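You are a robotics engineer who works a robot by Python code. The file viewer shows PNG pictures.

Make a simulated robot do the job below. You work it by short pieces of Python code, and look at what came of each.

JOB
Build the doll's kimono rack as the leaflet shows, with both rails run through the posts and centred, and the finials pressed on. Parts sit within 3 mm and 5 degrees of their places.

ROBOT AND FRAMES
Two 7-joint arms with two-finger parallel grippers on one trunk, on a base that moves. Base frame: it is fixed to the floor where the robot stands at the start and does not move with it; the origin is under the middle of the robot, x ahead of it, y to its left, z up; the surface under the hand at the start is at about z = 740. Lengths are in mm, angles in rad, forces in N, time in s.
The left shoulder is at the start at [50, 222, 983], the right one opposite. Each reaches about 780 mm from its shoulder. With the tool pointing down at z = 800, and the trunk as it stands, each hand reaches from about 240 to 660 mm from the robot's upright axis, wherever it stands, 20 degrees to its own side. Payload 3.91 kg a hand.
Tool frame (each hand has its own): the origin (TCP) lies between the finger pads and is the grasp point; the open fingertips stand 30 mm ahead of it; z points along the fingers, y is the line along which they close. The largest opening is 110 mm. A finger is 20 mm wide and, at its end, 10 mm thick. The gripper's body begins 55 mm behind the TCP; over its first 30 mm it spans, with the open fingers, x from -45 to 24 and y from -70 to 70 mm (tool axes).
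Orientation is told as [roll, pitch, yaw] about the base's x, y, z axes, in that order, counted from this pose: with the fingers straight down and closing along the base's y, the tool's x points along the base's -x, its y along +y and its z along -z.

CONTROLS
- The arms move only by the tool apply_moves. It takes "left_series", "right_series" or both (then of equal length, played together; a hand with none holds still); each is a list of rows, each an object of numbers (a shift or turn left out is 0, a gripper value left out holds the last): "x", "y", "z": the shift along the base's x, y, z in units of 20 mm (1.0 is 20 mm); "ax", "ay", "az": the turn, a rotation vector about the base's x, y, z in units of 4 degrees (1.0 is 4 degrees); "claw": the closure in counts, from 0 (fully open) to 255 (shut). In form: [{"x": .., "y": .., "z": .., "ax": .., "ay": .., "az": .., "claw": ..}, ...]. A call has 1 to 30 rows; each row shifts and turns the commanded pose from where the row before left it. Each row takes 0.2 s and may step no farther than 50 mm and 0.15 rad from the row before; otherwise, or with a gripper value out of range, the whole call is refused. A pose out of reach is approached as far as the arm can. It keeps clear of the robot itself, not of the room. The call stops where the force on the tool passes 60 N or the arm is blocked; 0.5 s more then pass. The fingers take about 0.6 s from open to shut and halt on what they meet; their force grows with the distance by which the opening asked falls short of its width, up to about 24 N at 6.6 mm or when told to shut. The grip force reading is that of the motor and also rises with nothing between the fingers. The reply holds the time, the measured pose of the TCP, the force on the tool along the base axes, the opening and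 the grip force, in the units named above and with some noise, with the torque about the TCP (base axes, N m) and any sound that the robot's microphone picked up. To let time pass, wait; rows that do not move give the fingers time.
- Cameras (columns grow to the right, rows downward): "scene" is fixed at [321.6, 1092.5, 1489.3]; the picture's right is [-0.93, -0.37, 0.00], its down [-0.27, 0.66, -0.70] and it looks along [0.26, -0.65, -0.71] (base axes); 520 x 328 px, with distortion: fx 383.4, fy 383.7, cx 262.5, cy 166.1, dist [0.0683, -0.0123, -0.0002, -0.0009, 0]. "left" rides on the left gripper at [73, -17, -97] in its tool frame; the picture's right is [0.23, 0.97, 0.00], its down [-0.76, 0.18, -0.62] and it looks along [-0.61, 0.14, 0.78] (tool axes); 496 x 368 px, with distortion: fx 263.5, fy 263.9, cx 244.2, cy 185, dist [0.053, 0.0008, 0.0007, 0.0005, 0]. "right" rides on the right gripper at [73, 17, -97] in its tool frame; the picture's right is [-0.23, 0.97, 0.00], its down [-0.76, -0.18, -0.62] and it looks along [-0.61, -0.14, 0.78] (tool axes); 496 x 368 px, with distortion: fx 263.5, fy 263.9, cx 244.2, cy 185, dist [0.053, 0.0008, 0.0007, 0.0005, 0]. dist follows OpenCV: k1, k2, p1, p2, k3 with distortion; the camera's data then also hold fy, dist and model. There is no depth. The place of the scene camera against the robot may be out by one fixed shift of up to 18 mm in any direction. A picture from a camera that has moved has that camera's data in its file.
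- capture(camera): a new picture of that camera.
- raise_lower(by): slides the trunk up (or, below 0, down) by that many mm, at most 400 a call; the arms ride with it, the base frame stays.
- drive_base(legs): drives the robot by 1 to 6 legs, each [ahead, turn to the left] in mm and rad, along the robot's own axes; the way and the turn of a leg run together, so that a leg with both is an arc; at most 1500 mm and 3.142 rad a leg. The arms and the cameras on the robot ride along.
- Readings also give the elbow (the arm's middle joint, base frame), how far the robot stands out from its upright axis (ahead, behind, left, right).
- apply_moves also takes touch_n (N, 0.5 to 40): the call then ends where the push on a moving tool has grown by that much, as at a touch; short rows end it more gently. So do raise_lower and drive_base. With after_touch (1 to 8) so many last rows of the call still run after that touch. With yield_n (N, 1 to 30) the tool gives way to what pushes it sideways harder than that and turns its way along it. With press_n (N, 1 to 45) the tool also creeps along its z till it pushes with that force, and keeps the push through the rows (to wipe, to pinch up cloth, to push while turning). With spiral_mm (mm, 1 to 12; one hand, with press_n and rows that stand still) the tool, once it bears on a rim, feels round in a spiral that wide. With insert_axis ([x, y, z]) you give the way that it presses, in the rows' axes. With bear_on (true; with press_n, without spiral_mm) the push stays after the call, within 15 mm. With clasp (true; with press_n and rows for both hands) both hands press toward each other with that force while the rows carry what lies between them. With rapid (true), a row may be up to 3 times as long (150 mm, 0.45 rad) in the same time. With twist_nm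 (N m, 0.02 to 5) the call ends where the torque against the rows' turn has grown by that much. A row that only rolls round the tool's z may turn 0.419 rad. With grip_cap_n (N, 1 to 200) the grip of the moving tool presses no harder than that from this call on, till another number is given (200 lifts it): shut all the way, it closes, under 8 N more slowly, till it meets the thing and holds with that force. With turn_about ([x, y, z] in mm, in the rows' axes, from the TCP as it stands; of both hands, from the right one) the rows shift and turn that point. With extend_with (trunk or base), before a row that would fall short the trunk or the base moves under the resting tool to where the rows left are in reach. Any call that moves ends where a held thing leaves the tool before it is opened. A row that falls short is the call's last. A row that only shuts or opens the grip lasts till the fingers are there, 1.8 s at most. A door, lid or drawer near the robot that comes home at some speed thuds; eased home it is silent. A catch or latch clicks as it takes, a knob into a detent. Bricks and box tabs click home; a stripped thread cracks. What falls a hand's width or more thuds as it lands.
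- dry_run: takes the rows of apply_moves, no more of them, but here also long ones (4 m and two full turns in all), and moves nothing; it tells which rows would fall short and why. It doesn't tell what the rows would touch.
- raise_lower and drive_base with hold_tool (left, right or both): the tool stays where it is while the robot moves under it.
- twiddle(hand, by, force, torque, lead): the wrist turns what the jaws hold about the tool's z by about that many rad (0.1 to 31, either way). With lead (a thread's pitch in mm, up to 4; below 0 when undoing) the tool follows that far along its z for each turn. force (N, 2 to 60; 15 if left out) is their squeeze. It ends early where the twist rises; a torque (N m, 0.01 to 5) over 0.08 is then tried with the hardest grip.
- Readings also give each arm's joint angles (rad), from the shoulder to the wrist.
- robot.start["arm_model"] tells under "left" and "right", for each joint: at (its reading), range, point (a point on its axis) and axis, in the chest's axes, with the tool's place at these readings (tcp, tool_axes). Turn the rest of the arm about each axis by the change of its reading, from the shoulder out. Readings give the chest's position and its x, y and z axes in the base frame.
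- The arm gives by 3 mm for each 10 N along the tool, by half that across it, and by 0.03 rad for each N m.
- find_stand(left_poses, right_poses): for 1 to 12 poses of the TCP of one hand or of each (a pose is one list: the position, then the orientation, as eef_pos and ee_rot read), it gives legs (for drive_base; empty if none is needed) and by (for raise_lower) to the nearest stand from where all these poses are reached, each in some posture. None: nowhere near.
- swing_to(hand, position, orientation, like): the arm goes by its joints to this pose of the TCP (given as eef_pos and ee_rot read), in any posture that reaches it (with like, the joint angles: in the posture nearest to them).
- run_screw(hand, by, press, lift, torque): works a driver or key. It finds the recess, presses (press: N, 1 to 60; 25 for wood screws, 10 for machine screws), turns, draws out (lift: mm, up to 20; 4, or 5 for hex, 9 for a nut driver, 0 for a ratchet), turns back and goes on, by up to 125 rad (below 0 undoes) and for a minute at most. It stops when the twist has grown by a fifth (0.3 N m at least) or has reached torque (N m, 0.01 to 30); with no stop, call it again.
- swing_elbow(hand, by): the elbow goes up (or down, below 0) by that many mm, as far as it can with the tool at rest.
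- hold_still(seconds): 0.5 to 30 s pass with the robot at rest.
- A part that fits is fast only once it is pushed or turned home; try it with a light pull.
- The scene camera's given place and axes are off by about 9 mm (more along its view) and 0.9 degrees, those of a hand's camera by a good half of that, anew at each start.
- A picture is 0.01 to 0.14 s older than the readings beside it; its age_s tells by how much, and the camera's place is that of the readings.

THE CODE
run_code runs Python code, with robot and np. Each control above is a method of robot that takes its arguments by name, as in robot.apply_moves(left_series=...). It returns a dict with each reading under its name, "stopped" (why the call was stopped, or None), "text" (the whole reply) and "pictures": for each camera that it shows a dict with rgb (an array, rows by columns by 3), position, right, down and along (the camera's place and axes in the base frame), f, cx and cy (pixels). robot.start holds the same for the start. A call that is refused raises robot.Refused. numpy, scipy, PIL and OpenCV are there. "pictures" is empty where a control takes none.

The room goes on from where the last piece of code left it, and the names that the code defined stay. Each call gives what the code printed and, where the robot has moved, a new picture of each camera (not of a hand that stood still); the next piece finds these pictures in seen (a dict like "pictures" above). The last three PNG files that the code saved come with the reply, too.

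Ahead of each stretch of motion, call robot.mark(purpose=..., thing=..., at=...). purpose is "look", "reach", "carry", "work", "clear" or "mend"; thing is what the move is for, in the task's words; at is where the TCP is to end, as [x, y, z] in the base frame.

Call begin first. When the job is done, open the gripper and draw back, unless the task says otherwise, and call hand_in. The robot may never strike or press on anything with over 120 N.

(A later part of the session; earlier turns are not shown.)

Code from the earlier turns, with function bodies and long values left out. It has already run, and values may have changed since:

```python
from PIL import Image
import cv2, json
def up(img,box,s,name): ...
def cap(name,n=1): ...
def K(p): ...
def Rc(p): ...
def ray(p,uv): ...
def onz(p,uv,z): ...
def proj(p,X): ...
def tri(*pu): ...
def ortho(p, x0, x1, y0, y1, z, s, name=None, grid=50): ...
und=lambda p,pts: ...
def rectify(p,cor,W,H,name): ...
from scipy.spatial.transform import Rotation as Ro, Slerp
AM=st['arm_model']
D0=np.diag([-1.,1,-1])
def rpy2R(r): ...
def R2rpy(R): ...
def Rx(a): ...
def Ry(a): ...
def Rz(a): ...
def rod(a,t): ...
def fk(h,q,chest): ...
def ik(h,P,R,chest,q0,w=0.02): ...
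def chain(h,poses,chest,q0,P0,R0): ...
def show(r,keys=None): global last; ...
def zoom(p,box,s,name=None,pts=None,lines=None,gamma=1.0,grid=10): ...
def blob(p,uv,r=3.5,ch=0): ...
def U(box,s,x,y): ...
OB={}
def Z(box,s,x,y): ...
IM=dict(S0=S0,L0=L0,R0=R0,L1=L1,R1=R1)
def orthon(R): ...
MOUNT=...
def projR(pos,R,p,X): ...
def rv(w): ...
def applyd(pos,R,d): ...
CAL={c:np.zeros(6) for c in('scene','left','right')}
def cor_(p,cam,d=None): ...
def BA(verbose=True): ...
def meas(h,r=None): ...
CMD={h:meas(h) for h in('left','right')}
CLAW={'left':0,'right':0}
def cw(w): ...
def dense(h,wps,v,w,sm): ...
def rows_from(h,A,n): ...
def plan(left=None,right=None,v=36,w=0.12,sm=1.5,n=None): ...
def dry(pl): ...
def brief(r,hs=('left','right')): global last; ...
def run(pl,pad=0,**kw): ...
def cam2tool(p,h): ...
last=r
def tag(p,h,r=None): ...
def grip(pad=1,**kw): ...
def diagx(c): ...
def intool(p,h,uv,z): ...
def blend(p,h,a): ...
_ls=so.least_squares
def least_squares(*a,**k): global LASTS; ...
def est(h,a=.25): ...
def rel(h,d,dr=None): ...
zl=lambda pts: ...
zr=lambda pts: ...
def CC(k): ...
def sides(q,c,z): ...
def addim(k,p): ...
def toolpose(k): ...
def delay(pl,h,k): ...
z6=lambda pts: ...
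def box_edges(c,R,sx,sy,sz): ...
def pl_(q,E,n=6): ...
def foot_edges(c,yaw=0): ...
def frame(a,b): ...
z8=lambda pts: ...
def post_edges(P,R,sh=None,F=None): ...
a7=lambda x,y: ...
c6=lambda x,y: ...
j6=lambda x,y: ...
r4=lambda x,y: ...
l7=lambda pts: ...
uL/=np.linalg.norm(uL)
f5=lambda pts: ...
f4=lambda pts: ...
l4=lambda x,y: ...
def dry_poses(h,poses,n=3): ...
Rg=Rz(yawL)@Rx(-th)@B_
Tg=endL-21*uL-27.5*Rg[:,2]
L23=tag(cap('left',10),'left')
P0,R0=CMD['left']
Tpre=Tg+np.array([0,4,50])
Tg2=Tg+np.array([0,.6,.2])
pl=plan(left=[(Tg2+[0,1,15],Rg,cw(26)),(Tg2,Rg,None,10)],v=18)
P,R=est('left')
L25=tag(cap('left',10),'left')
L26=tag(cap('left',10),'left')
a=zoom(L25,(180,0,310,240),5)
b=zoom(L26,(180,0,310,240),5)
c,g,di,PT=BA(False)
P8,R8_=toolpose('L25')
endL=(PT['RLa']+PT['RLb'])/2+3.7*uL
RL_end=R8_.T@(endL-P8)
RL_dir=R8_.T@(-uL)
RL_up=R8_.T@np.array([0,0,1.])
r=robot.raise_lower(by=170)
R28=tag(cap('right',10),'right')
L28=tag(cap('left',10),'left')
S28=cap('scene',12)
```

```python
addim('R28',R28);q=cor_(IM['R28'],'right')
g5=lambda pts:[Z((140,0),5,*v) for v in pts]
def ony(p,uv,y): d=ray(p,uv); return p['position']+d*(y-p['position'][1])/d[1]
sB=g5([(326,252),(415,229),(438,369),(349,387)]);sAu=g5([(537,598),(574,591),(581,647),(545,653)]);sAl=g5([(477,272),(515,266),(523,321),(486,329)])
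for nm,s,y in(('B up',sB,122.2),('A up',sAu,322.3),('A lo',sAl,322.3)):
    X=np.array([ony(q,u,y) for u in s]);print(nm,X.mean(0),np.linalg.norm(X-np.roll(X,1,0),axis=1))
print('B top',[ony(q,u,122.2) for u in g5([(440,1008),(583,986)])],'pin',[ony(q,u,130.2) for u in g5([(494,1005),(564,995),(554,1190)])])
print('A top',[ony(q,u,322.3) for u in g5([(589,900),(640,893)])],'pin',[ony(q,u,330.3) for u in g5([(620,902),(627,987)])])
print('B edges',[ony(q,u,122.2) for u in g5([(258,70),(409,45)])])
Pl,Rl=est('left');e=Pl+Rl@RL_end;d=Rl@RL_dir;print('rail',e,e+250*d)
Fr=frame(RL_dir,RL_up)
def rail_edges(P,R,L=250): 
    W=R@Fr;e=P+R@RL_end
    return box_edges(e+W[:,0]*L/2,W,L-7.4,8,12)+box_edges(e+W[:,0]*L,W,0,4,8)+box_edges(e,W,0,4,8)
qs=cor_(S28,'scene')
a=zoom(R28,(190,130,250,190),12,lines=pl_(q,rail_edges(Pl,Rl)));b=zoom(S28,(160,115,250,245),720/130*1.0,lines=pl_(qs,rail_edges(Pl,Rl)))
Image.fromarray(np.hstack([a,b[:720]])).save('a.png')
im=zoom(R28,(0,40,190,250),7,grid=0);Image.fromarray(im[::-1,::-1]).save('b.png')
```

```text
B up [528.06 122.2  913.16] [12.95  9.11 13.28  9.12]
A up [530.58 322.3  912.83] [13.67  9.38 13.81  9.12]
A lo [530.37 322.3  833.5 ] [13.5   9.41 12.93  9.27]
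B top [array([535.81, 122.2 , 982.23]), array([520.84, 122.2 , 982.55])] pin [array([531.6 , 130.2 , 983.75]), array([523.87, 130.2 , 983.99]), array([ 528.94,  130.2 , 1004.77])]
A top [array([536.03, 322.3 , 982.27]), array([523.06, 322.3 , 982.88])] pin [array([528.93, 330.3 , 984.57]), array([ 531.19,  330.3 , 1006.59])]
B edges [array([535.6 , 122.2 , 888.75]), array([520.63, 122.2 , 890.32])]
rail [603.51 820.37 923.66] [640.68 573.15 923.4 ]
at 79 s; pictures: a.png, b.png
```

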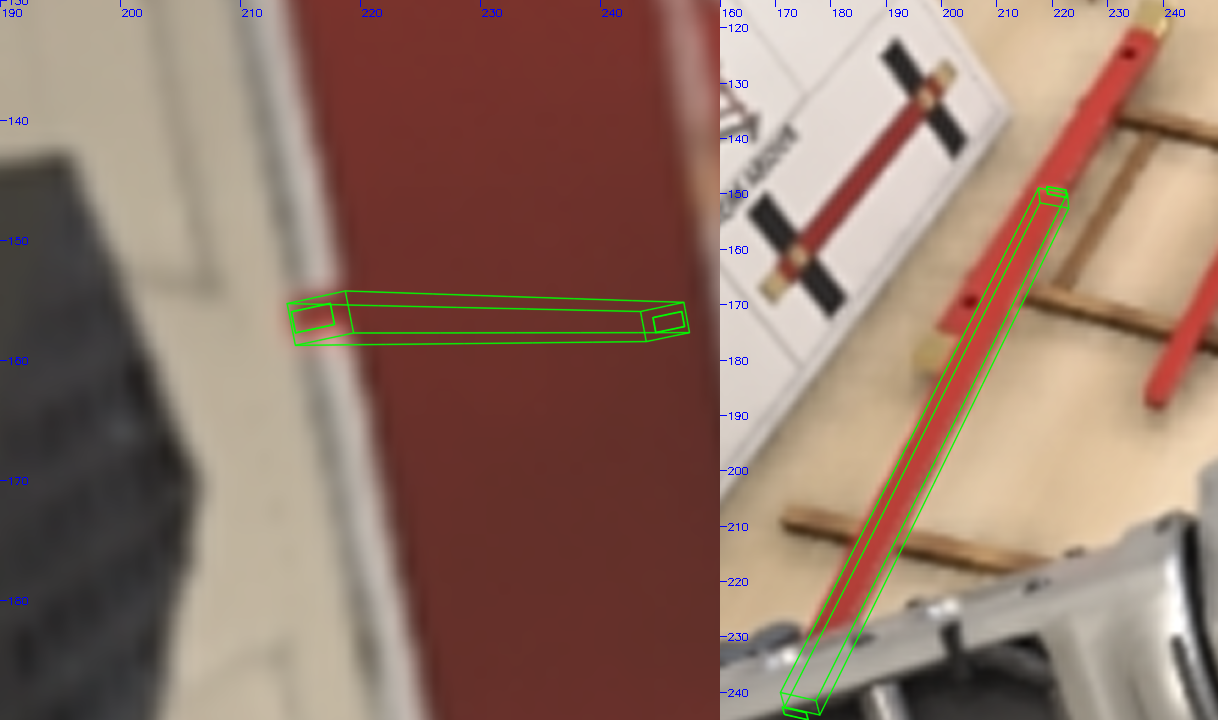

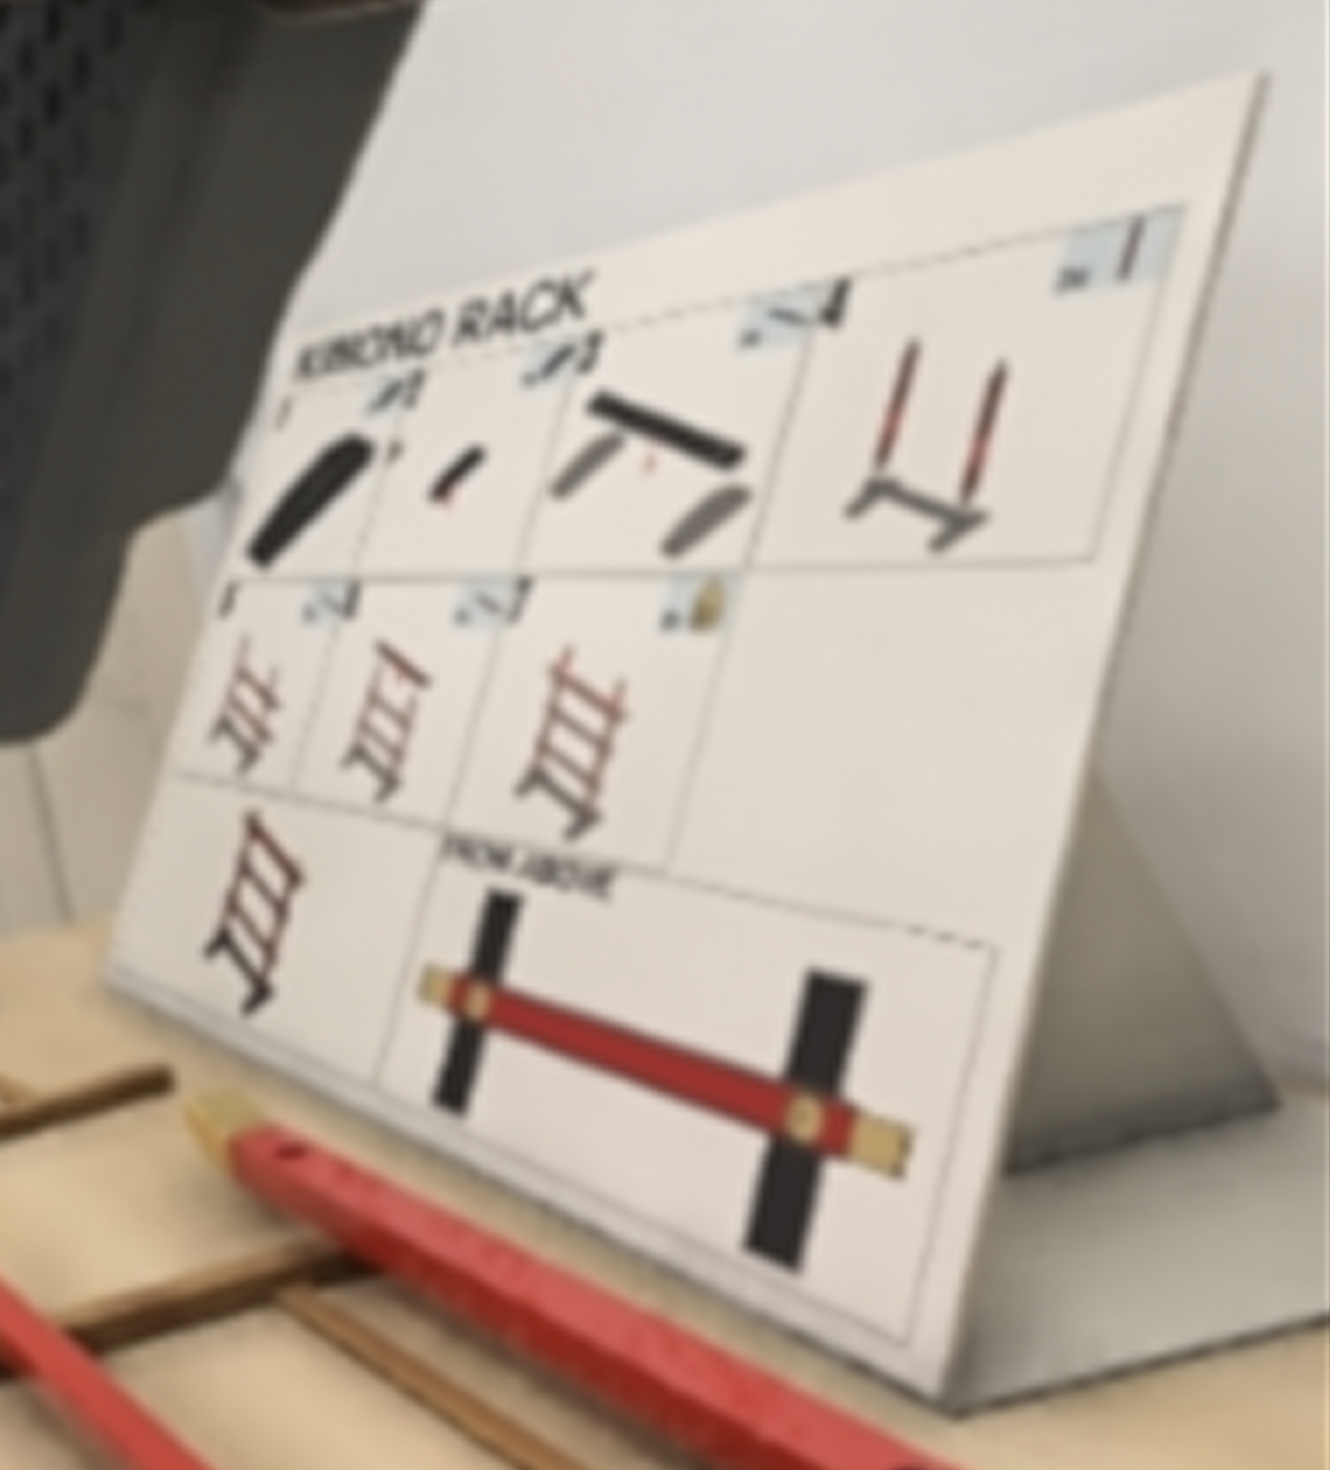

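```python
q=cor_(blend(L23,'left',.25),'left');h5=lambda pts:[Z((150,40),5,*v) for v in pts]
print('B lo',ony(q,h5([(320,757)])[0],138.2),'A lo bottom',[ony(q,u,338.3) for u in h5([(358,891),(441,906)])])
SA=np.array([530.5,330.3,912.7]);SB=np.array([528.6,130.2,912.7]);uK=(SB-SA)/np.linalg.norm(SB-SA)
nK=np.cross([0,0,1.],uK)*-1;print(uK,nK)
Rf=frame(uK,np.array([-1.,0,0]))@Fr.T
LR=250
def Ttip(s,dz=0,R=None):   # s: tip distance past post A's axis
    R=Rf if R is None else R
    return SA+[0,0,dz]+uK*s-R@(RL_end+LR*RL_dir)
print(Ttip(-20),Ttip(208),np.degrees(R2rpy(Rf)))
dry_poses('left',[(Ttip(-40),Rf),(Ttip(50),Rf),(Ttip(130),Rf),(Ttip(225),Rf)],n=6)
print(last['left_joint angles'],last['left_elbow'])
```

```text
B lo [528.27 138.2  833.19] A lo bottom [array([526.26, 338.3 , 825.91]), array([535.31, 338.3 , 826.07])]
[-0.01 -1.    0.  ] [-1.    0.01 -0.  ]
[515.21 601.29 912.88] [513.04 373.3  912.88] [-90.01   0.13  39.3 ]
every row is in reach
[1.283, 1.325, -1.644, 0.78, 2.567, -1.67, 1.087] [357.8, 802.2, 1144.0]
at 79 s; pictures: scene
```

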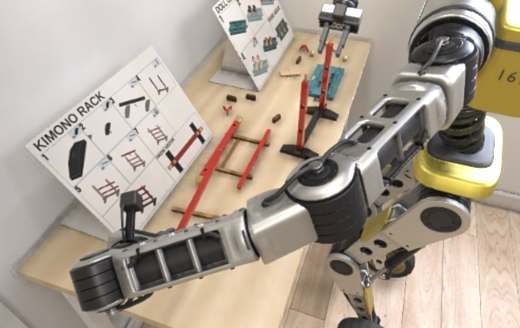

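```python
pl=plan(left=[(Ttip(-50),Rf),(Ttip(-18),Rf,None,14)],sm=1.2)
n=len(pl['left'][0])
if dry(pl):
    robot.mark(purpose='carry',thing='first rail',at=[float(x) for x in Ttip(-18)])
    rr=[{'x':0.0} for _ in range(n)]
    for i in range(n): rr[i]={'claw':float(round(cw(40)+(255-cw(40))*min(1,(i+1)/(n-4))))}
    pl['right']=(rr,[CMD['right']]*n,255)
    r=run(pl,pad=2)
    def railstate():
        Pl,Rl=est('left');e=Pl+Rl@RL_end;d=Rl@RL_dir;t=e+LR*d
        print('rear',e,'tip',t,'dir',d*1000,'up',Rl@RL_up*1000,'at A',e+d*(330.3-e[1])/d[1],'at B',e+d*(130.2-e[1])/d[1]);return Pl,Rl
    Pl,Rl=railstate()
    R29=tag(cap('right',10),'right');L29=tag(cap('left',10),'left');S29=cap('scene',20)
    q=cor_(blend(R29,'right',.25),'right');qs=cor_(S29,'scene')
    a=zoom(R29,(220,90,280,160),12);b=zoom(R29,(220,90,280,160),12,lines=pl_(q,rail_edges(Pl,Rl)))
    Image.fromarray(np.hstack([a,b])).save('a.png')
    a=zoom(S29,(250,60,340,200),8);b=zoom(S29,(250,60,340,200),8,lines=pl_(qs,rail_edges(Pl,Rl)+box_edges(SA,np.eye(3),9.2,16,13.2)+box_edges(SB,np.eye(3),9.2,16,13.2)))
    Image.fromarray(np.hstack([a,b])).save('b.png')
```

```text
18 rows: every row is in reach
t 81.8 stopped: None chest z 1169.0
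  left pos [534.8 673.4 921. ] err [19.61 74.11  8.12] roterr(mrad) [-22. 357.  28.] F [0.3, -0.3, -0.2] T [0.01, 0.02, 0.03] w 11.0 24.0
    q [2.058, 2.054, -2.553, 1.808, 2.861, -0.892, -0.124] elbow [164.6, 794.1, 1092.8]
  right pos [529.1 112.5 974. ] err [ 0.63 -0.6   0.17] roterr(mrad) [ 3. -1. -1.] F [-1.0, -0.1, -0.2] T [0.0, -0.01, 0.01] w 15.2 23.7
    q [1.262, 1.422, -1.566, 2.155, 2.309, -0.845, -1.312] elbow [305.2, -215.7, 1150.3]
  >> left hand out of reach, approached as far as the arm can: row 12 (row 12: joint 3, 5 at its end (1 is at the shoulder); short by 8.0 mm and 0.07 rad)
  >> left joints allow a turn about the tool's z of: [3.316, -3.142]
  >> right joints allow a turn about the tool's z of: [4.363, -1.745]
rear [552.62 672.17 915.18] tip [558.03 422.27 919.58] dir [  21.66 -999.61   17.61] up [-937.02  -14.15  349.  ] at A [560.02 330.3  921.2 ] at B [564.36 130.2  924.73]
at 82 s; pictures: scene, right, left, a.png, b.png
```

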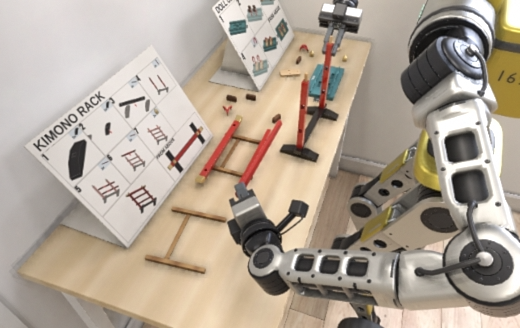

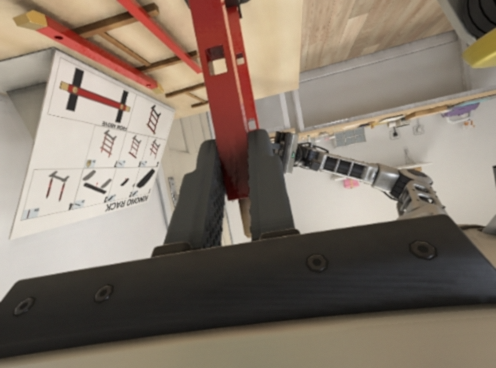

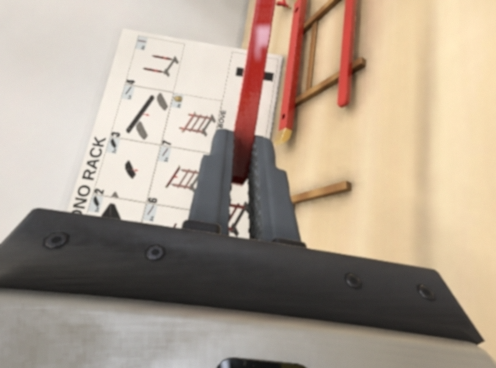

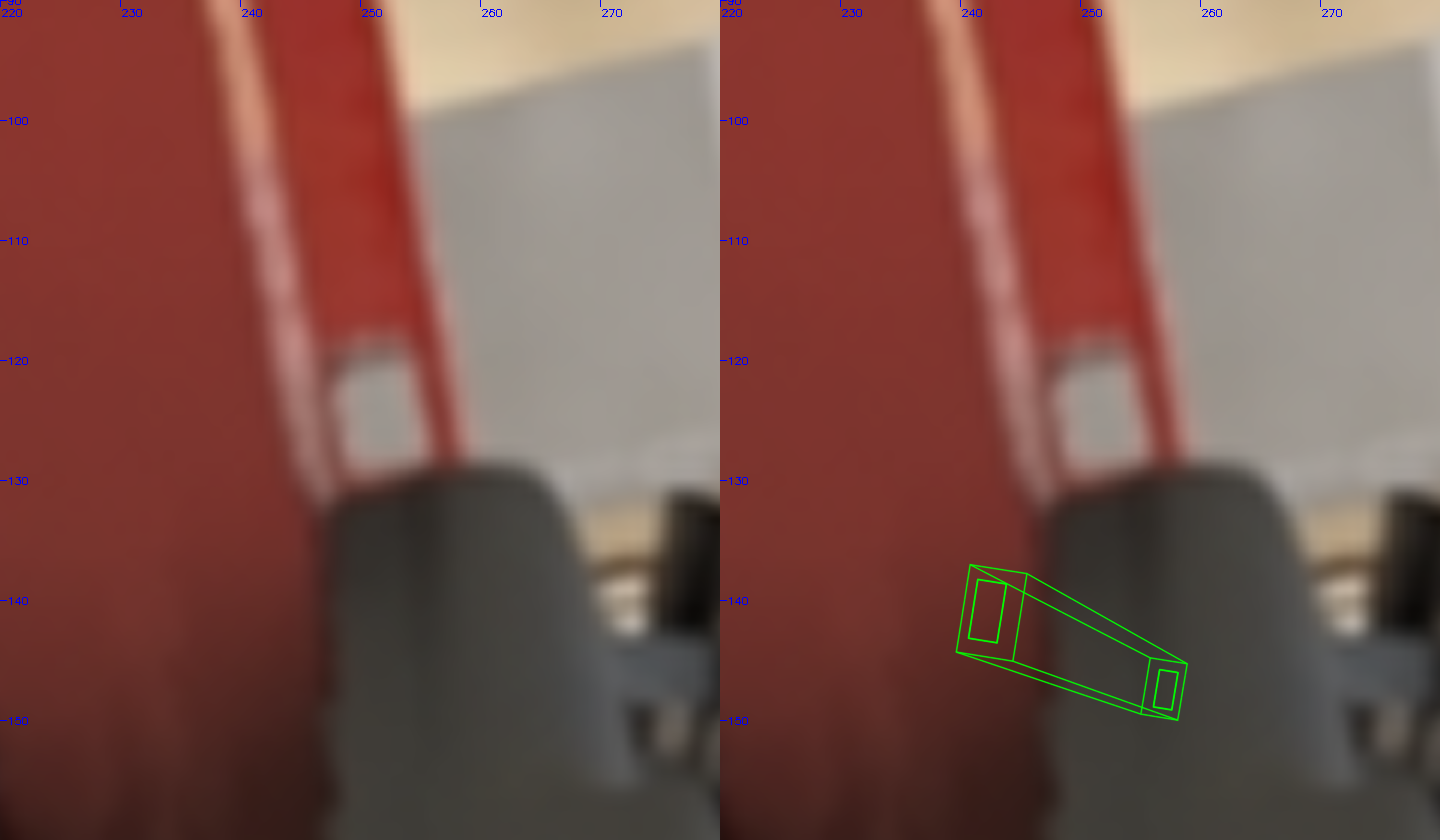

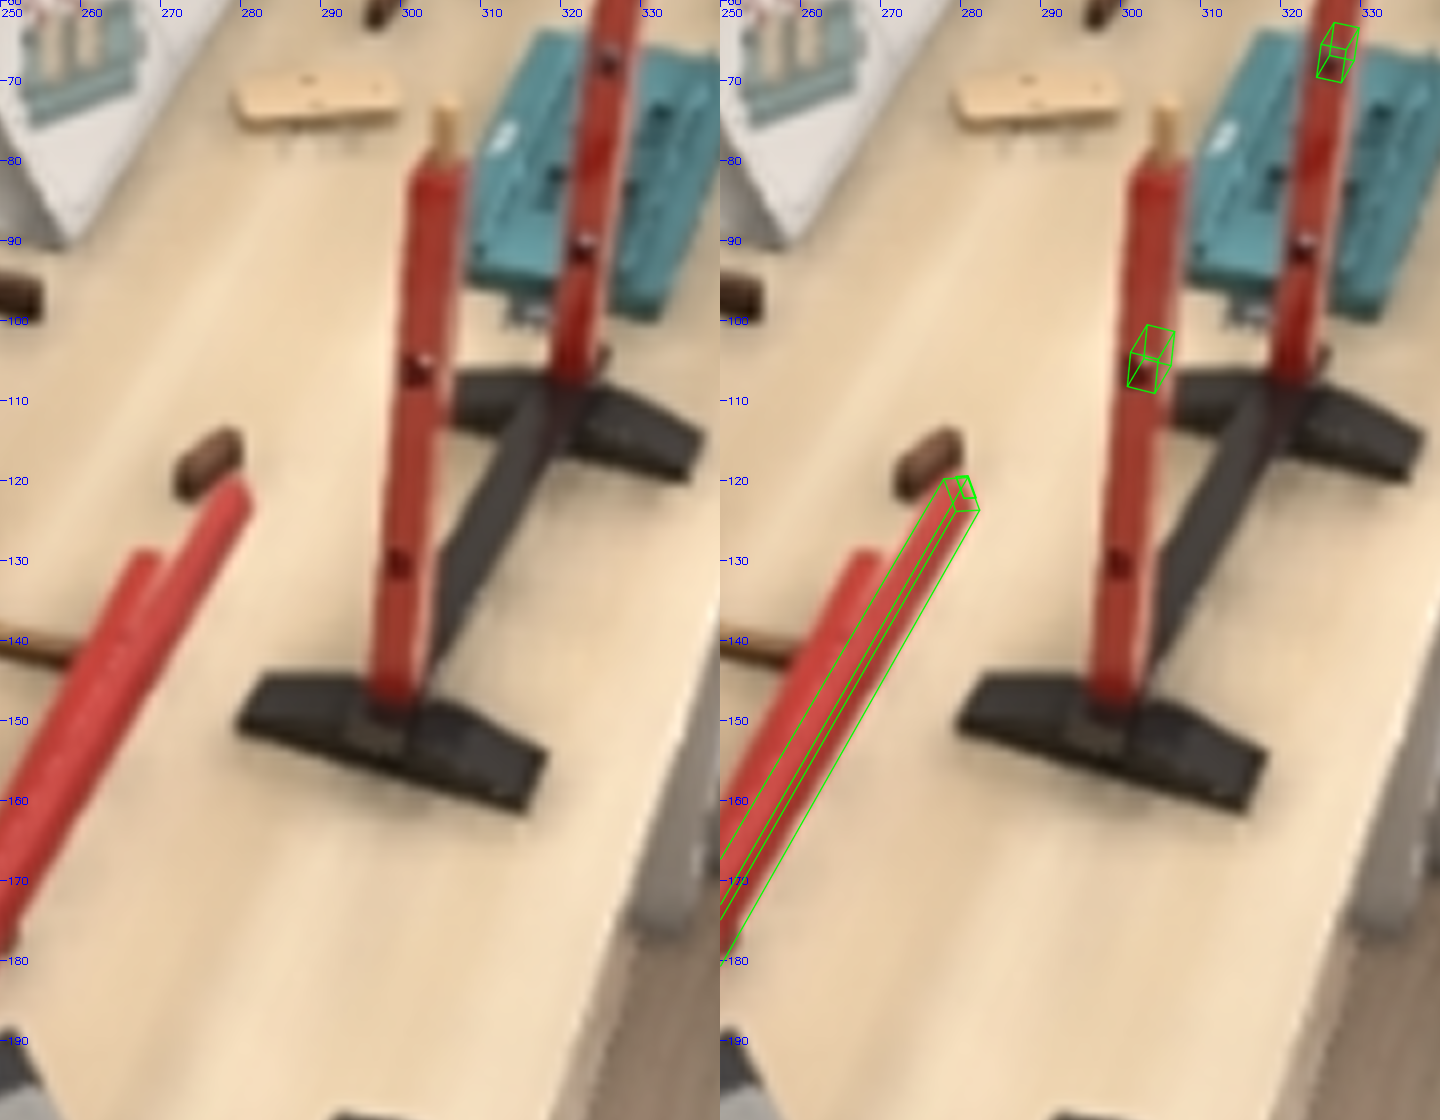

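```python
CMD['left']=meas('left');CMD['right']=est('right')
def run(pl,pad=0,**kw):
    n=len(next(iter(pl.values()))[0])+pad; S={h:x[0]+[{'x':0.0}]*pad for h,x in pl.items()}
    for i in range(0,n,30):
        r=robot.apply_moves(**{h+'_series':s[i:i+30] for h,s in S.items()},**kw)
        bad=bool(r['stopped']) or 'out of reach' in r['text']
        if bad: break
    for h,x in pl.items():
        CMD[h]=meas(h,r) if bad else x[1][-1]; CLAW[h]=x[2]
    r['bad']=bad;brief(r,tuple(pl)); return r
def chestf(r=None):
    r=r or last; return np.array(r['chest position']),np.array(r['chest axes']).T
def fkw(h,q):
    c,Rch=chestf();p,R,pts=fk(h,q,np.zeros(3));return c+Rch@p,Rch@R,[c+Rch@x for x in pts]
def ikw(h,P,R,q0,w=.02):
    c,Rch=chestf();q,e,a,pts=ik(h,Rch.T@(P-c),Rch.T@R,np.zeros(3),np.array(q0,float),w);return q,e,a,[c+Rch@x for x in pts]
qn=np.array(last['left_joint angles']);p,R,pts=fkw('left',qn);print(p-CMD['left'][0],pts[1],pts[3],pts[5])
for s in(-110,):
  for like in([-.5,.25,.55,1.9,2.0,-1.3,0],[-.5,.6,.3,1.9,2.3,-1.0,0],[-.6,.8,.2,1.9,2.5,-.9,0],[.2,1.2,-1.4,1.6,.7,1.1,1.6]):
    q,e,a,pts=ikw('left',Ttip(s),Rf,like,.05);print('target',q,e,a,pts[3].round())
    for t in np.linspace(0,1,9):
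        p,R,pts=fkw('left',qn+(q-qn)*t);print('   ',p.round(),'tip',(p+R@(RL_end+LR*RL_dir)).round(),'elbow',pts[3].round())
```

```text
[-0.98 -0.11  0.19] [ 261.68  521.3  1169.  ] [ 161.69  792.25 1094.09] [416.61 817.47 960.87]
target [-0.44  0.44  0.76  1.64  2.18 -1.5   0.02] 0.0007248661449716741 0.000294557778723958 [167. 663. 924.]
    [534. 673. 921.] tip [556. 423. 919.] elbow [ 162.  792. 1094.]
    [559. 682. 966.] tip [529. 441. 901.] elbow [ 204.  813. 1147.]
    [591. 640. 995.] tip [506. 426. 896.] elbow [ 264.  820. 1166.]
    [ 613.  576. 1011.] tip [486. 389. 902.] elbow [ 320.  813. 1150.]
    [ 622.  520. 1022.] tip [472. 344. 922.] elbow [ 355.  797. 1103.]
    [ 624.  498. 1029.] tip [475. 311. 952.] elbow [ 358.  772. 1040.]
    [ 623.  525. 1017.] tip [498. 311. 974.] elbow [323. 742. 978.]
    [598. 596. 975.] tip [529. 354. 965.] elbow [255. 705. 934.]
    [516. 691. 913.] tip [532. 440. 913.] elbow [167. 663. 924.]
target [-0.55  0.56  0.67  1.64  2.34 -1.37 -0.08] 0.0008303474826581271 0.000256408042019413 [150. 692. 951.]
    [534. 673. 921.] tip [556. 423. 919.] elbow [ 162.  792. 1094.]
    [555. 686. 959.] tip [531. 443. 898.] elbow [ 200.  812. 1147.]
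    [585. 650. 984.] tip [510. 429. 890.] elbow [ 255.  820. 1168.]
    [607. 590. 994.] tip [490. 391. 895.] elbow [ 307.  816. 1153.]
    [616. 535. 999.] tip [475. 345. 913.] elbow [ 340.  803. 1109.]
    [ 618.  510. 1002.] tip [475. 312. 942.] elbow [ 340.  783. 1050.]
    [614. 530. 992.] tip [496. 310. 964.] elbow [304. 758. 992.]
    [590. 596. 959.] tip [526. 353. 958.] elbow [237. 728. 955.]
    [516. 691. 913.] tip [532. 440. 913.] elbow [150. 692. 951.]
target [-0.61  0.63  0.62  1.64  2.43 -1.32 -0.15] 0.0008856909633552008 0.0002500395450398043 [144. 708. 968.]
    [534. 673. 921.] tip [556. 423. 919.] elbow [ 162.  792. 1094.]
    [552. 688. 956.] tip [533. 445. 896.] elbow [ 197.  812. 1147.]
    [581. 656. 978.] tip [512. 432. 888.] elbow [ 250.  819. 1168.]
    [603. 599. 986.] tip [493. 394. 891.] elbow [ 301.  817. 1155.]
    [612. 544. 989.] tip [478. 348. 908.] elbow [ 332.  806. 1113.]
    [614. 518. 990.] tip [477. 314. 936.] elbow [ 332.  789. 1057.]
    [609. 535. 980.] tip [496. 312. 958.] elbow [ 296.  766. 1002.]
    [585. 598. 951.] tip [525. 353. 953.] elbow [229. 740. 968.]
    [516. 691. 913.] tip [532. 440. 913.] elbow [144. 708. 968.]
target [ 0.22  1.65 -1.35  1.64  0.67  1.29  1.92] 0.000536727610978205 0.00019483529737826264 [ 272.  819. 1173.]
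    [534. 673. 921.] tip [556. 423. 919.] elbow [ 162.  792. 1094.]
    [526. 740. 863.] tip [587. 511. 779.] elbow [ 163.  799. 1126.]
    [522. 812. 841.] tip [613. 632. 691.] elbow [ 172.  805. 1154.]
    [533. 868. 850.] tip [651. 739. 669.] elbow [ 187.  810. 1175.]
    [556. 888. 874.] tip [703. 785. 698.] elbow [ 206.  814. 1189.]
    [580. 868. 897.] tip [745. 749. 749.] elbow [ 227.  816. 1195.]
    [589. 817. 909.] tip [740. 648. 801.] elbow [ 246.  818. 1193.]
    [568. 751. 913.] tip [666. 528. 853.] elbow [ 261.  819. 1185.]
    [516. 691. 913.] tip [532. 440. 913.] elbow [ 272.  819. 1173.]
at 82 s; pictures: none, as the robot has not moved
```

```python
lo,hi=np.array(AM['left']['range']).T
def tipof(q):
    p,R,pts=fkw('left',q);return p,p+R@(RL_end+LR*RL_dir),R,pts
p0,t0,R0,_=tipof(qn)
Pf=Ttip(-105);
best=[]
for like in([-.45,.45,.7,1.64,2.2,-1.5,0],[-.3,.7,.4,1.64,2.4,-1.3,0]):
  qf,e,a,_=ikw('left',Pf,Rf,like,.05);pf,tf,_,_=tipof(qf)
  def f(qm):
    res=[]
    for k,(qa,qb) in enumerate(((qn,qm),(qm,qf))):
        for t in np.linspace(0,1,7)[1:]:
            p,tp,R,_=tipof(qa+(qb-qa)*t);u=(k+t)/2
            res+=[p-(p0+(pf-p0)*u),1.5*(tp-(t0+(tf-t0)*u))]
    return np.concatenate(res)
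  for q0 in([-.3,1.5,-.1,1.7,2.7,-.9,-.1],[.5,1.5,-1,1.7,2.6,-.9,-.1]):
    s=_ls(f,q0,bounds=(lo+.15,hi-.15));qm=s.x;print('qm',qm,'qf',qf,s.cost)
    best.append((s.cost,qm,qf))
_,qm,qf=min(best,key=lambda b:b[0])
for qa,qb in((qn,qm),(qm,qf)):
    for t in np.linspace(0,1,7):
        p,tp,R,pts=tipof(qa+(qb-qa)*t);print(p.round(),'tip',tp.round(),'elbow',pts[3].round())
    print()
```

```text
qm [-0.72  1.37  0.34  1.61  2.39 -1.27  1.4 ] qf [-0.45  0.44  0.75  1.66  2.18 -1.48  0.02] 21015.172861376137
qm [-0.72  1.37  0.34  1.61  2.39 -1.27  1.4 ] qf [-0.45  0.44  0.75  1.66  2.18 -1.48  0.02] 21015.172916952026
qm [-0.76  1.38  0.35  1.61  2.42 -1.25  1.36] qf [-0.53  0.52  0.69  1.66  2.29 -1.39 -0.05] 20352.710843799185
qm [-0.76  1.38  0.35  1.61  2.42 -1.25  1.36] qf [-0.53  0.52  0.69  1.66  2.29 -1.39 -0.05] 20352.710833286506
[534. 673. 921.] tip [556. 423. 919.] elbow [ 162.  792. 1094.]
[527. 716. 943.] tip [536. 468. 905.] elbow [ 177.  807. 1158.]
[541. 715. 956.] tip [523. 470. 903.] elbow [ 217.  815. 1193.]
[557. 687. 949.] tip [518. 442. 905.] elbow [ 260.  819. 1194.]
[563. 658. 931.] tip [523. 411. 909.] elbow [ 284.  819. 1170.]
[554. 652. 910.] tip [541. 401. 910.] elbow [ 279.  817. 1137.]
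[528. 682. 893.] tip [568. 434. 895.] elbow [ 246.  815. 1119.]

[528. 682. 893.] tip [568. 434. 895.] elbow [ 246.  815. 1119.]
[530. 682. 900.] tip [553. 433. 923.] elbow [ 221.  806. 1088.]
[530. 683. 906.] tip [537. 434. 939.] elbow [ 200.  791. 1057.]
[528. 685. 910.] tip [524. 436. 944.] elbow [ 181.  771. 1026.]
[526. 686. 913.] tip [518. 436. 939.] elbow [167. 745. 996.]
[521. 687. 914.] tip [520. 436. 928.] elbow [157. 716. 968.]
[516. 686. 913.] tip [532. 435. 913.] elbow [152. 682. 943.]
at 82 s; pictures: none, as the robot has not moved
```

```python
Pf=Ttip(-115)
qf,e,a,_=ikw('left',Pf,Rf,[-.4,.5,.65,1.64,2.25,-1.45,0],.05);pf,tf,_,_=tipof(qf)
def f(qm):
    res=[]
    for k,(qa,qb) in enumerate(((qn,qm),(qm,qf))):
        for t in np.linspace(0,1,7)[1:]:
            p,tp,R,_=tipof(qa+(qb-qa)*t);u=(k+t)/2
            res+=[p-(p0+(pf-p0)*u),1.2*(tp-(t0+(tf-t0)*u)),[6*min(0,tp[1]-435)],20*Ro.from_matrix(R@Rf.T).as_rotvec()]
    return np.concatenate(res)
s=_ls(f,qm,bounds=(lo+.25,hi-.25));qm=s.x;print(qm,qf)
for qa,qb in((qn,qm),(qm,qf)):
    for t in np.linspace(0,1,7):
        p,tp,R,pts=tipof(qa+(qb-qa)*t);print(p.round(),'tip',tp.round(),'elbow',pts[3].round(),'wrist',pts[5].round(),'cam',(p+R@MOUNT['left'][0]).round())
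    print()
```

```text
[-0.59  1.4   0.22  1.51  2.4  -1.37  1.38] [-0.45  0.47  0.75  1.62  2.21 -1.48 -0.  ]
[534. 673. 921.] tip [556. 423. 919.] elbow [ 162.  792. 1094.] wrist [417. 817. 961.] cam [428. 700. 978.]
[525. 720. 942.] tip [535. 471. 906.] elbow [ 176.  807. 1155.] wrist [ 427.  860. 1023.] cam [ 437.  742. 1024.]
[537. 727. 956.] tip [522. 481. 904.] elbow [ 213.  815. 1191.] wrist [ 468.  866. 1066.] cam [ 470.  747. 1057.]
[554. 708. 953.] tip [519. 464. 906.] elbow [ 255.  818. 1195.] wrist [ 516.  849. 1075.] cam [ 511.  730. 1066.]
[562. 686. 937.] tip [524. 439. 908.] elbow [ 282.  819. 1174.] wrist [ 546.  831. 1058.] cam [ 543.  712. 1055.]
[554. 680. 915.] tip [539. 429. 906.] elbow [ 284.  818. 1143.] wrist [ 549.  831. 1030.] cam [ 559.  712. 1033.]
[529. 705. 895.] tip [562. 455. 890.] elbow [ 258.  816. 1120.] wrist [ 521.  857. 1008.] cam [ 554.  742. 1009.]

[529. 705. 895.] tip [562. 455. 890.] elbow [ 258.  816. 1120.] wrist [ 521.  857. 1008.] cam [ 554.  742. 1009.]
[533. 696. 900.] tip [546. 446. 922.] elbow [ 236.  806. 1083.] wrist [506. 858. 996.] cam [ 528.  742. 1014.]
[535. 691. 906.] tip [531. 442. 941.] elbow [ 215.  790. 1048.] wrist [488. 859. 983.] cam [ 499.  744. 1011.]
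[535. 690. 911.] tip [520. 442. 948.] elbow [ 198.  768. 1014.] wrist [468. 859. 968.] cam [ 470.  744. 1001.]
[532. 691. 915.] tip [515. 442. 943.] elbow [183. 740. 982.] wrist [446. 857. 952.] cam [443. 741. 983.]
[526. 694. 915.] tip [519. 443. 930.] elbow [172. 708. 954.] wrist [422. 852. 933.] cam [418. 735. 958.]
[516. 696. 913.] tip [532. 445. 913.] elbow [165. 671. 930.] wrist [396. 843. 913.] cam [398. 725. 930.]
at 82 s; pictures: none, as the robot has not moved
```

```python
pm,tm,Rm,_=tipof(qm)
robot.mark(purpose='mend',thing='first rail (lower the elbow for the feed)',at=[float(x) for x in Pf])
r=robot.swing_to(hand='left',position=[float(x) for x in pm],orientation=[float(x) for x in R2rpy(Rm)],like=[float(x) for x in qm])
CMD['left']=(pm,Rm);brief(r)
qn=np.array(last['left_joint angles'])
for t in np.linspace(0,1,7):
    p,tp,R,pts=tipof(qn+(qf-qn)*t);print(p.round(),'tip',tp.round(),'elbow',pts[3].round(),'wrist',pts[5].round())
```

```text
t 87.2 stopped: None chest z 1168.7
  left pos [529.4 705.4 895. ] err [0.6  0.66 0.24] roterr(mrad) [-2. -1.  2.] F [0.7, 0.2, -0.7] T [0.04, 0.0, 0.03] w 11.0 24.2
    q [-0.583, 1.374, 0.232, 1.511, 2.375, -1.386, 1.395] elbow [258.4, 811.8, 1114.0]
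  right pos [529.1 112.6 974. ] err [ 0.38 -0.55  1.34] roterr(mrad) [ 1. -0. -1.] F [-0.1, 0.8, -0.2] T [0.01, 0.02, 0.03] w 15.5 24.1
    q [1.241, 1.422, -1.543, 2.155, 2.306, -0.848, -1.309] elbow [307.3, -216.5, 1149.6]
[528. 706. 895.] tip [561. 456. 890.] elbow [ 254.  815. 1113.] wrist [ 520.  858. 1008.]
[532. 697. 900.] tip [546. 447. 922.] elbow [ 233.  804. 1078.] wrist [504. 859. 995.]
[534. 692. 905.] tip [531. 443. 941.] elbow [ 214.  788. 1043.] wrist [486. 859. 982.]
[534. 691. 910.] tip [519. 442. 947.] elbow [ 197.  766. 1010.] wrist [467. 859. 967.]
[531. 692. 914.] tip [515. 442. 942.] elbow [183. 739. 980.] wrist [445. 857. 951.]
[525. 694. 915.] tip [519. 443. 930.] elbow [172. 707. 953.] wrist [421. 852. 933.]
[516. 696. 913.] tip [532. 445. 912.] elbow [165. 671. 929.] wrist [396. 844. 912.]
at 87 s; pictures: scene, left
```

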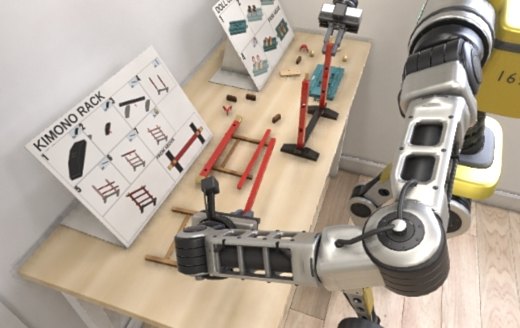

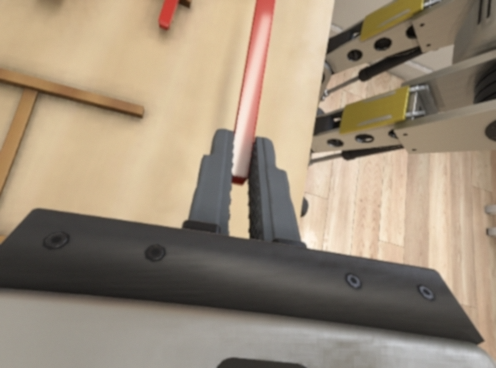

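```python
Pf=Ttip(-55)
qf,e,a,_=ikw('left',Pf,Rf,[-.45,.35,.6,1.8,2.1,-1.4,0],.05);print(qf)
tips=[]
for t in np.linspace(0,1,9):
    p,tp,R,pts=tipof(qn+(qf-qn)*t);tips.append(tp);print(p.round(),'tip',tp.round(),'elbow',pts[3].round(),'wrist',pts[5].round())
if min(t[1] for t in tips)>378:
    robot.mark(purpose='carry',thing='first rail',at=[float(x) for x in Pf])
    r=robot.swing_to(hand='left',position=[float(x) for x in Pf],orientation=[float(x) for x in R2rpy(Rf)],like=[float(x) for x in qf])
    CMD['left']=(Pf,Rf);brief(r)
    Pl,Rl=railstate()
    dry_poses('left',[(Ttip(-18),Rf),(Ttip(50),Rf),(Ttip(130),Rf),(Ttip(225),Rf)],n=7)
    R30=tag(cap('right',10),'right');L30=tag(cap('left',10),'left');S30=cap('scene',20)
    q=cor_(blend(R30,'right',.25),'right');qs=cor_(S30,'scene')
    a=zoom(R30,(220,90,280,160),12);b=zoom(R30,(220,90,280,160),12,lines=pl_(q,rail_edges(Pl,Rl)))
    Image.fromarray(np.hstack([a,b])).save('a.png')
    a=zoom(S30,(250,60,340,200),8);b=zoom(S30,(250,60,340,200),8,lines=pl_(qs,rail_edges(Pl,Rl)+box_edges(SA,np.eye(3),9.2,16,13.2)+box_edges(SB,np.eye(3),9.2,16,13.2)))
    Image.fromarray(np.hstack([a,b])).save('b.png')
```

```text
[-0.48  0.33  0.7   1.83  2.11 -1.4   0.05]
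[528. 706. 895.] tip [561. 456. 890.] elbow [ 254.  815. 1113.] wrist [ 520.  858. 1008.]
[527. 690. 894.] tip [544. 440. 912.] elbow [ 235.  806. 1082.] wrist [506. 851. 992.]
[527. 677. 894.] tip [528. 427. 928.] elbow [ 217.  793. 1052.] wrist [491. 843. 979.]
[526. 665. 897.] tip [515. 417. 937.] elbow [ 200.  775. 1024.] wrist [477. 835. 966.]
[526. 656. 900.] tip [507. 409. 941.] elbow [186. 753. 997.] wrist [462. 827. 955.]
[525. 649. 904.] tip [504. 401. 939.] elbow [173. 728. 972.] wrist [446. 817. 944.]
[523. 643. 908.] tip [507. 394. 932.] elbow [163. 699. 950.] wrist [430. 807. 933.]
[520. 639. 911.] tip [516. 388. 923.] elbow [155. 667. 931.] wrist [413. 796. 923.]
[516. 636. 913.] tip [531. 385. 913.] elbow [149. 633. 916.] wrist [395. 783. 913.]
t 89.6 stopped: None chest z 1170.2
  left pos [515.5 637.7 912.4] err [-0.04  1.41 -0.48] roterr(mrad) [ 1. -2.  4.] F [0.2, -0.3, -0.8] T [-0.02, 0.04, -0.01] w 11.0 23.9
    q [-0.627, 0.497, 0.586, 1.82, 2.311, -1.223, -0.096] elbow [129.4, 679.9, 952.6]
  right pos [529.2 112.5 974. ] err [ 0.48 -0.65  1.34] roterr(mrad) [ 1. -0. -1.] F [-0.2, 0.2, 0.1] T [0.01, 0.0, 0.02] w 15.5 24.2
    q [1.237, 1.421, -1.546, 2.154, 2.306, -0.845, -1.312] elbow [309.1, -215.0, 1150.6]
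rear [533.71 635.97 911.82] tip [532.2  385.97 911.36] dir [  -6.02 -999.98   -1.87] up [-999.98    6.02   -1.56] at A [531.87 330.3  911.25] at B [530.66 130.2  910.88]
every row is in reach
at 90 s; pictures: scene, left, a.png, b.png
```

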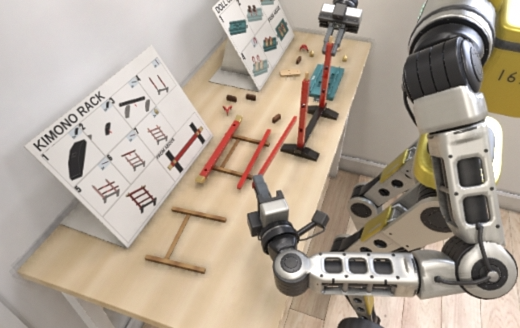

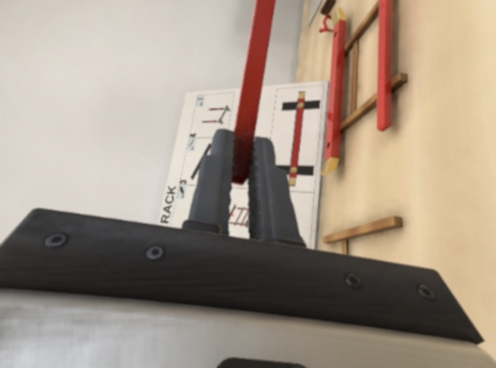

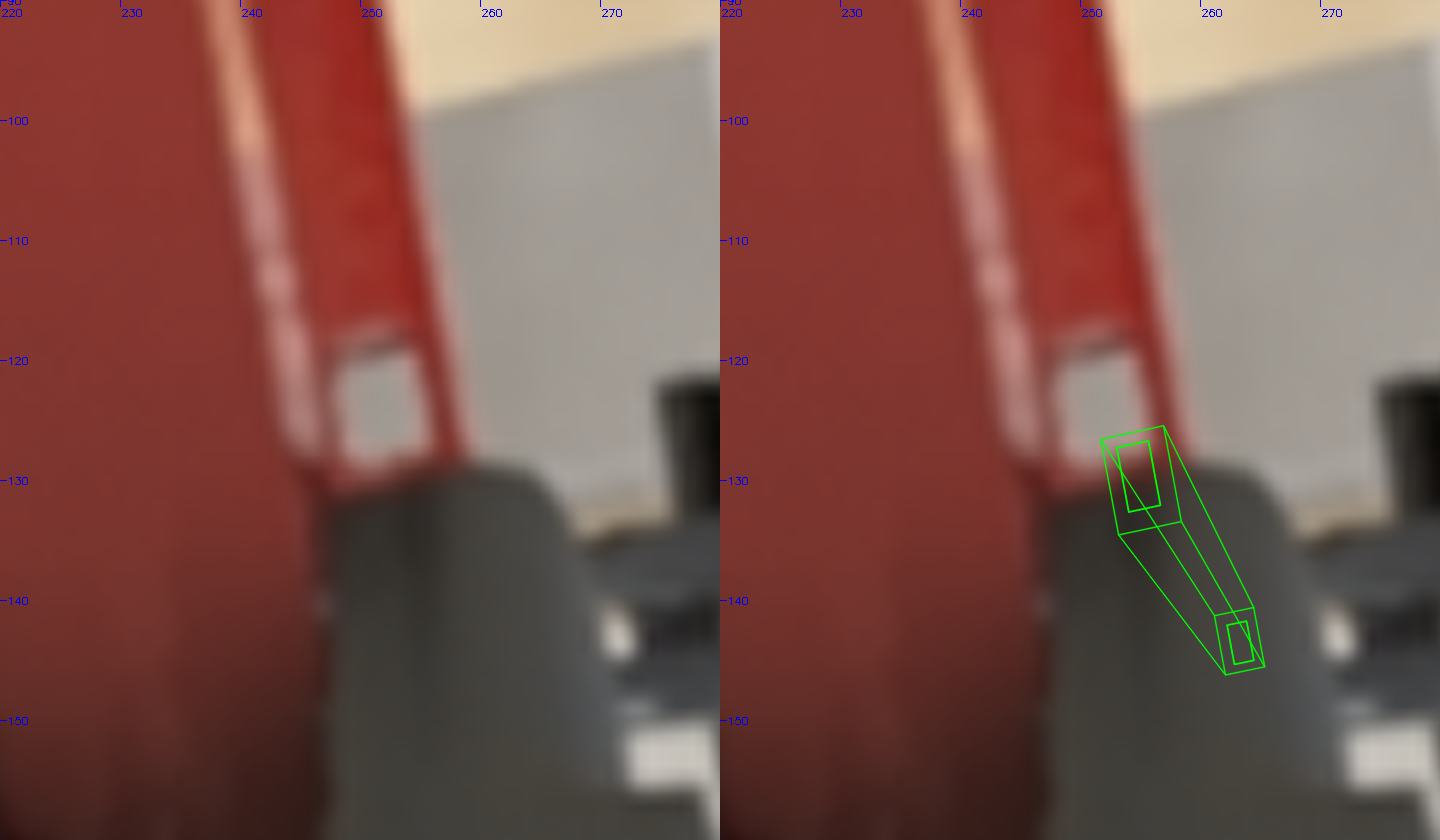

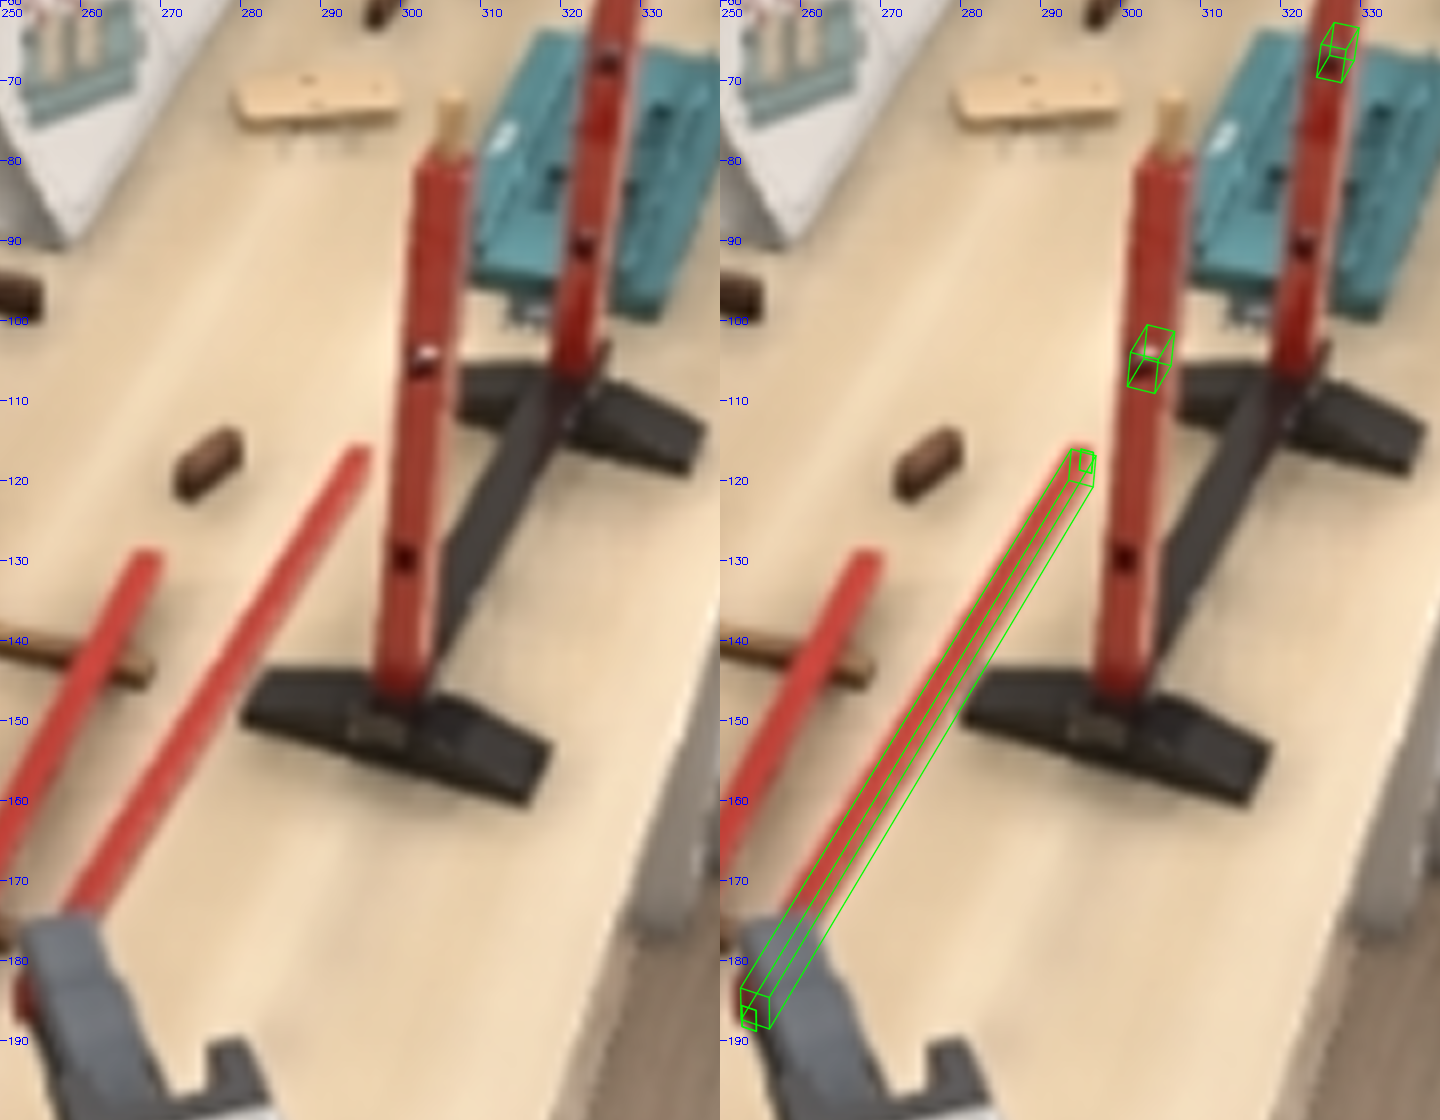

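```python
def shift(a,b,box):
    x0,y0,x1,y1=box;A=cv2.cvtColor(a['rgb'],cv2.COLOR_RGB2GRAY).astype(np.float32);B=cv2.cvtColor(b['rgb'],cv2.COLOR_RGB2GRAY).astype(np.float32)
    def f(d):
        W=cv2.warpAffine(B,np.float32([[1,0,-d[0]],[0,1,-d[1]]]),B.shape[::-1],flags=cv2.INTER_CUBIC)
        return (W[y0:y1,x0:x1]*d[2]+d[3]-A[y0:y1,x0:x1]).ravel()
    from scipy.ndimage import map_coordinates
    Y,X=np.mgrid[y0:y1,x0:x1]
    f=lambda d:(map_coordinates(B,[Y+d[1],X+d[0]],order=3)*d[2]+d[3]-A[y0:y1,x0:x1]).ravel()
    return _ls(f,[0.01,0.01,1,0]).x[:2]
for nm,box,X in(('footA',(296,146,322,166),[490,344,745]),('footB',(324,106,341,123),[490,144,745]),('tooth',(270,111,283,124),[648,211,750])):
    d=shift(S29,S30,box);u=proj(qs,X)[0];print(nm,d,onz(qs,u+d,X[2])-onz(qs,u,X[2]))
def railcols(p,rows):
    im=p['rgb'].astype(float);red=(im[...,0]-im[...,1])/(im.sum(2)+1);out=[]
    for r_ in rows:
        v=red[r_-3:r_+4].mean(0);c0=int(266-r_*.165);seg=v[c0-18:c0+19];bg=np.r_[seg[:4],seg[-4:]].mean();th=(bg+np.percentile(seg,80))/2
        idx=np.where(seg>th)[0];a,b=idx[0],idx[-1]
        l=a-(seg[a]-th)/(seg[a]-seg[a-1]);rr=b+(seg[b]-th)/(seg[b]-seg[b+1]);out.append((c0-18+l,c0-18+rr))
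    return np.array(out)
for nm,p in(('L26',L26),('L28',L28),('L30',L30)):
    try: print(nm,railcols(p,[5,15,25]).ravel())
    except Exception as e: print(nm,e)
print(railcols(L30,[60,90,115]).ravel())
qt=dict(L30);pos,R=applyd(*MOUNT['left'],CAL['left']);qt['position']=pos;qt['right'],qt['down'],qt['along']=R.T
ls=pl_(qt,rail_edges(np.zeros(3),np.eye(3)),40)
ls=[l[(np.abs(l)<600).all(1)] for l in ls];ls=[l for l in ls if len(l)>1]
a=zoom(L26,(215,0,295,190),6,lines=ls);b=zoom(L30,(215,0,295,190),6,lines=ls);c_=zoom(L30,(215,0,295,190),6)
Image.fromarray(np.hstack([a,b,c_])).save('a.png')
q=cor_(blend(R30,'right',.25),'right')
a=zoom(R29,(190,0,270,135),8);b=zoom(R30,(190,0,270,135),8)
Image.fromarray(np.hstack([a,b])).save('b.png')
```

```text
footA [ 0.41 -0.79] [-0.06 -3.51  0.  ]
footB [ 0.13 -0.68] [ 0.58 -3.47  0.  ]
tooth [ 0.01 -0.  ] [-0.01 -0.01  0.  ]
L26 [254.48 274.21 253.19 272.74 250.7  271.3 ]
L28 [254.88 274.27 252.67 273.22 251.01 271.58]
L30 [255.78 273.62 254.16 271.97 252.51 270.41]
[246.74 264.78 241.62 259.91 237.48 256.1 ]
at 90 s; pictures: a.png, b.png
```

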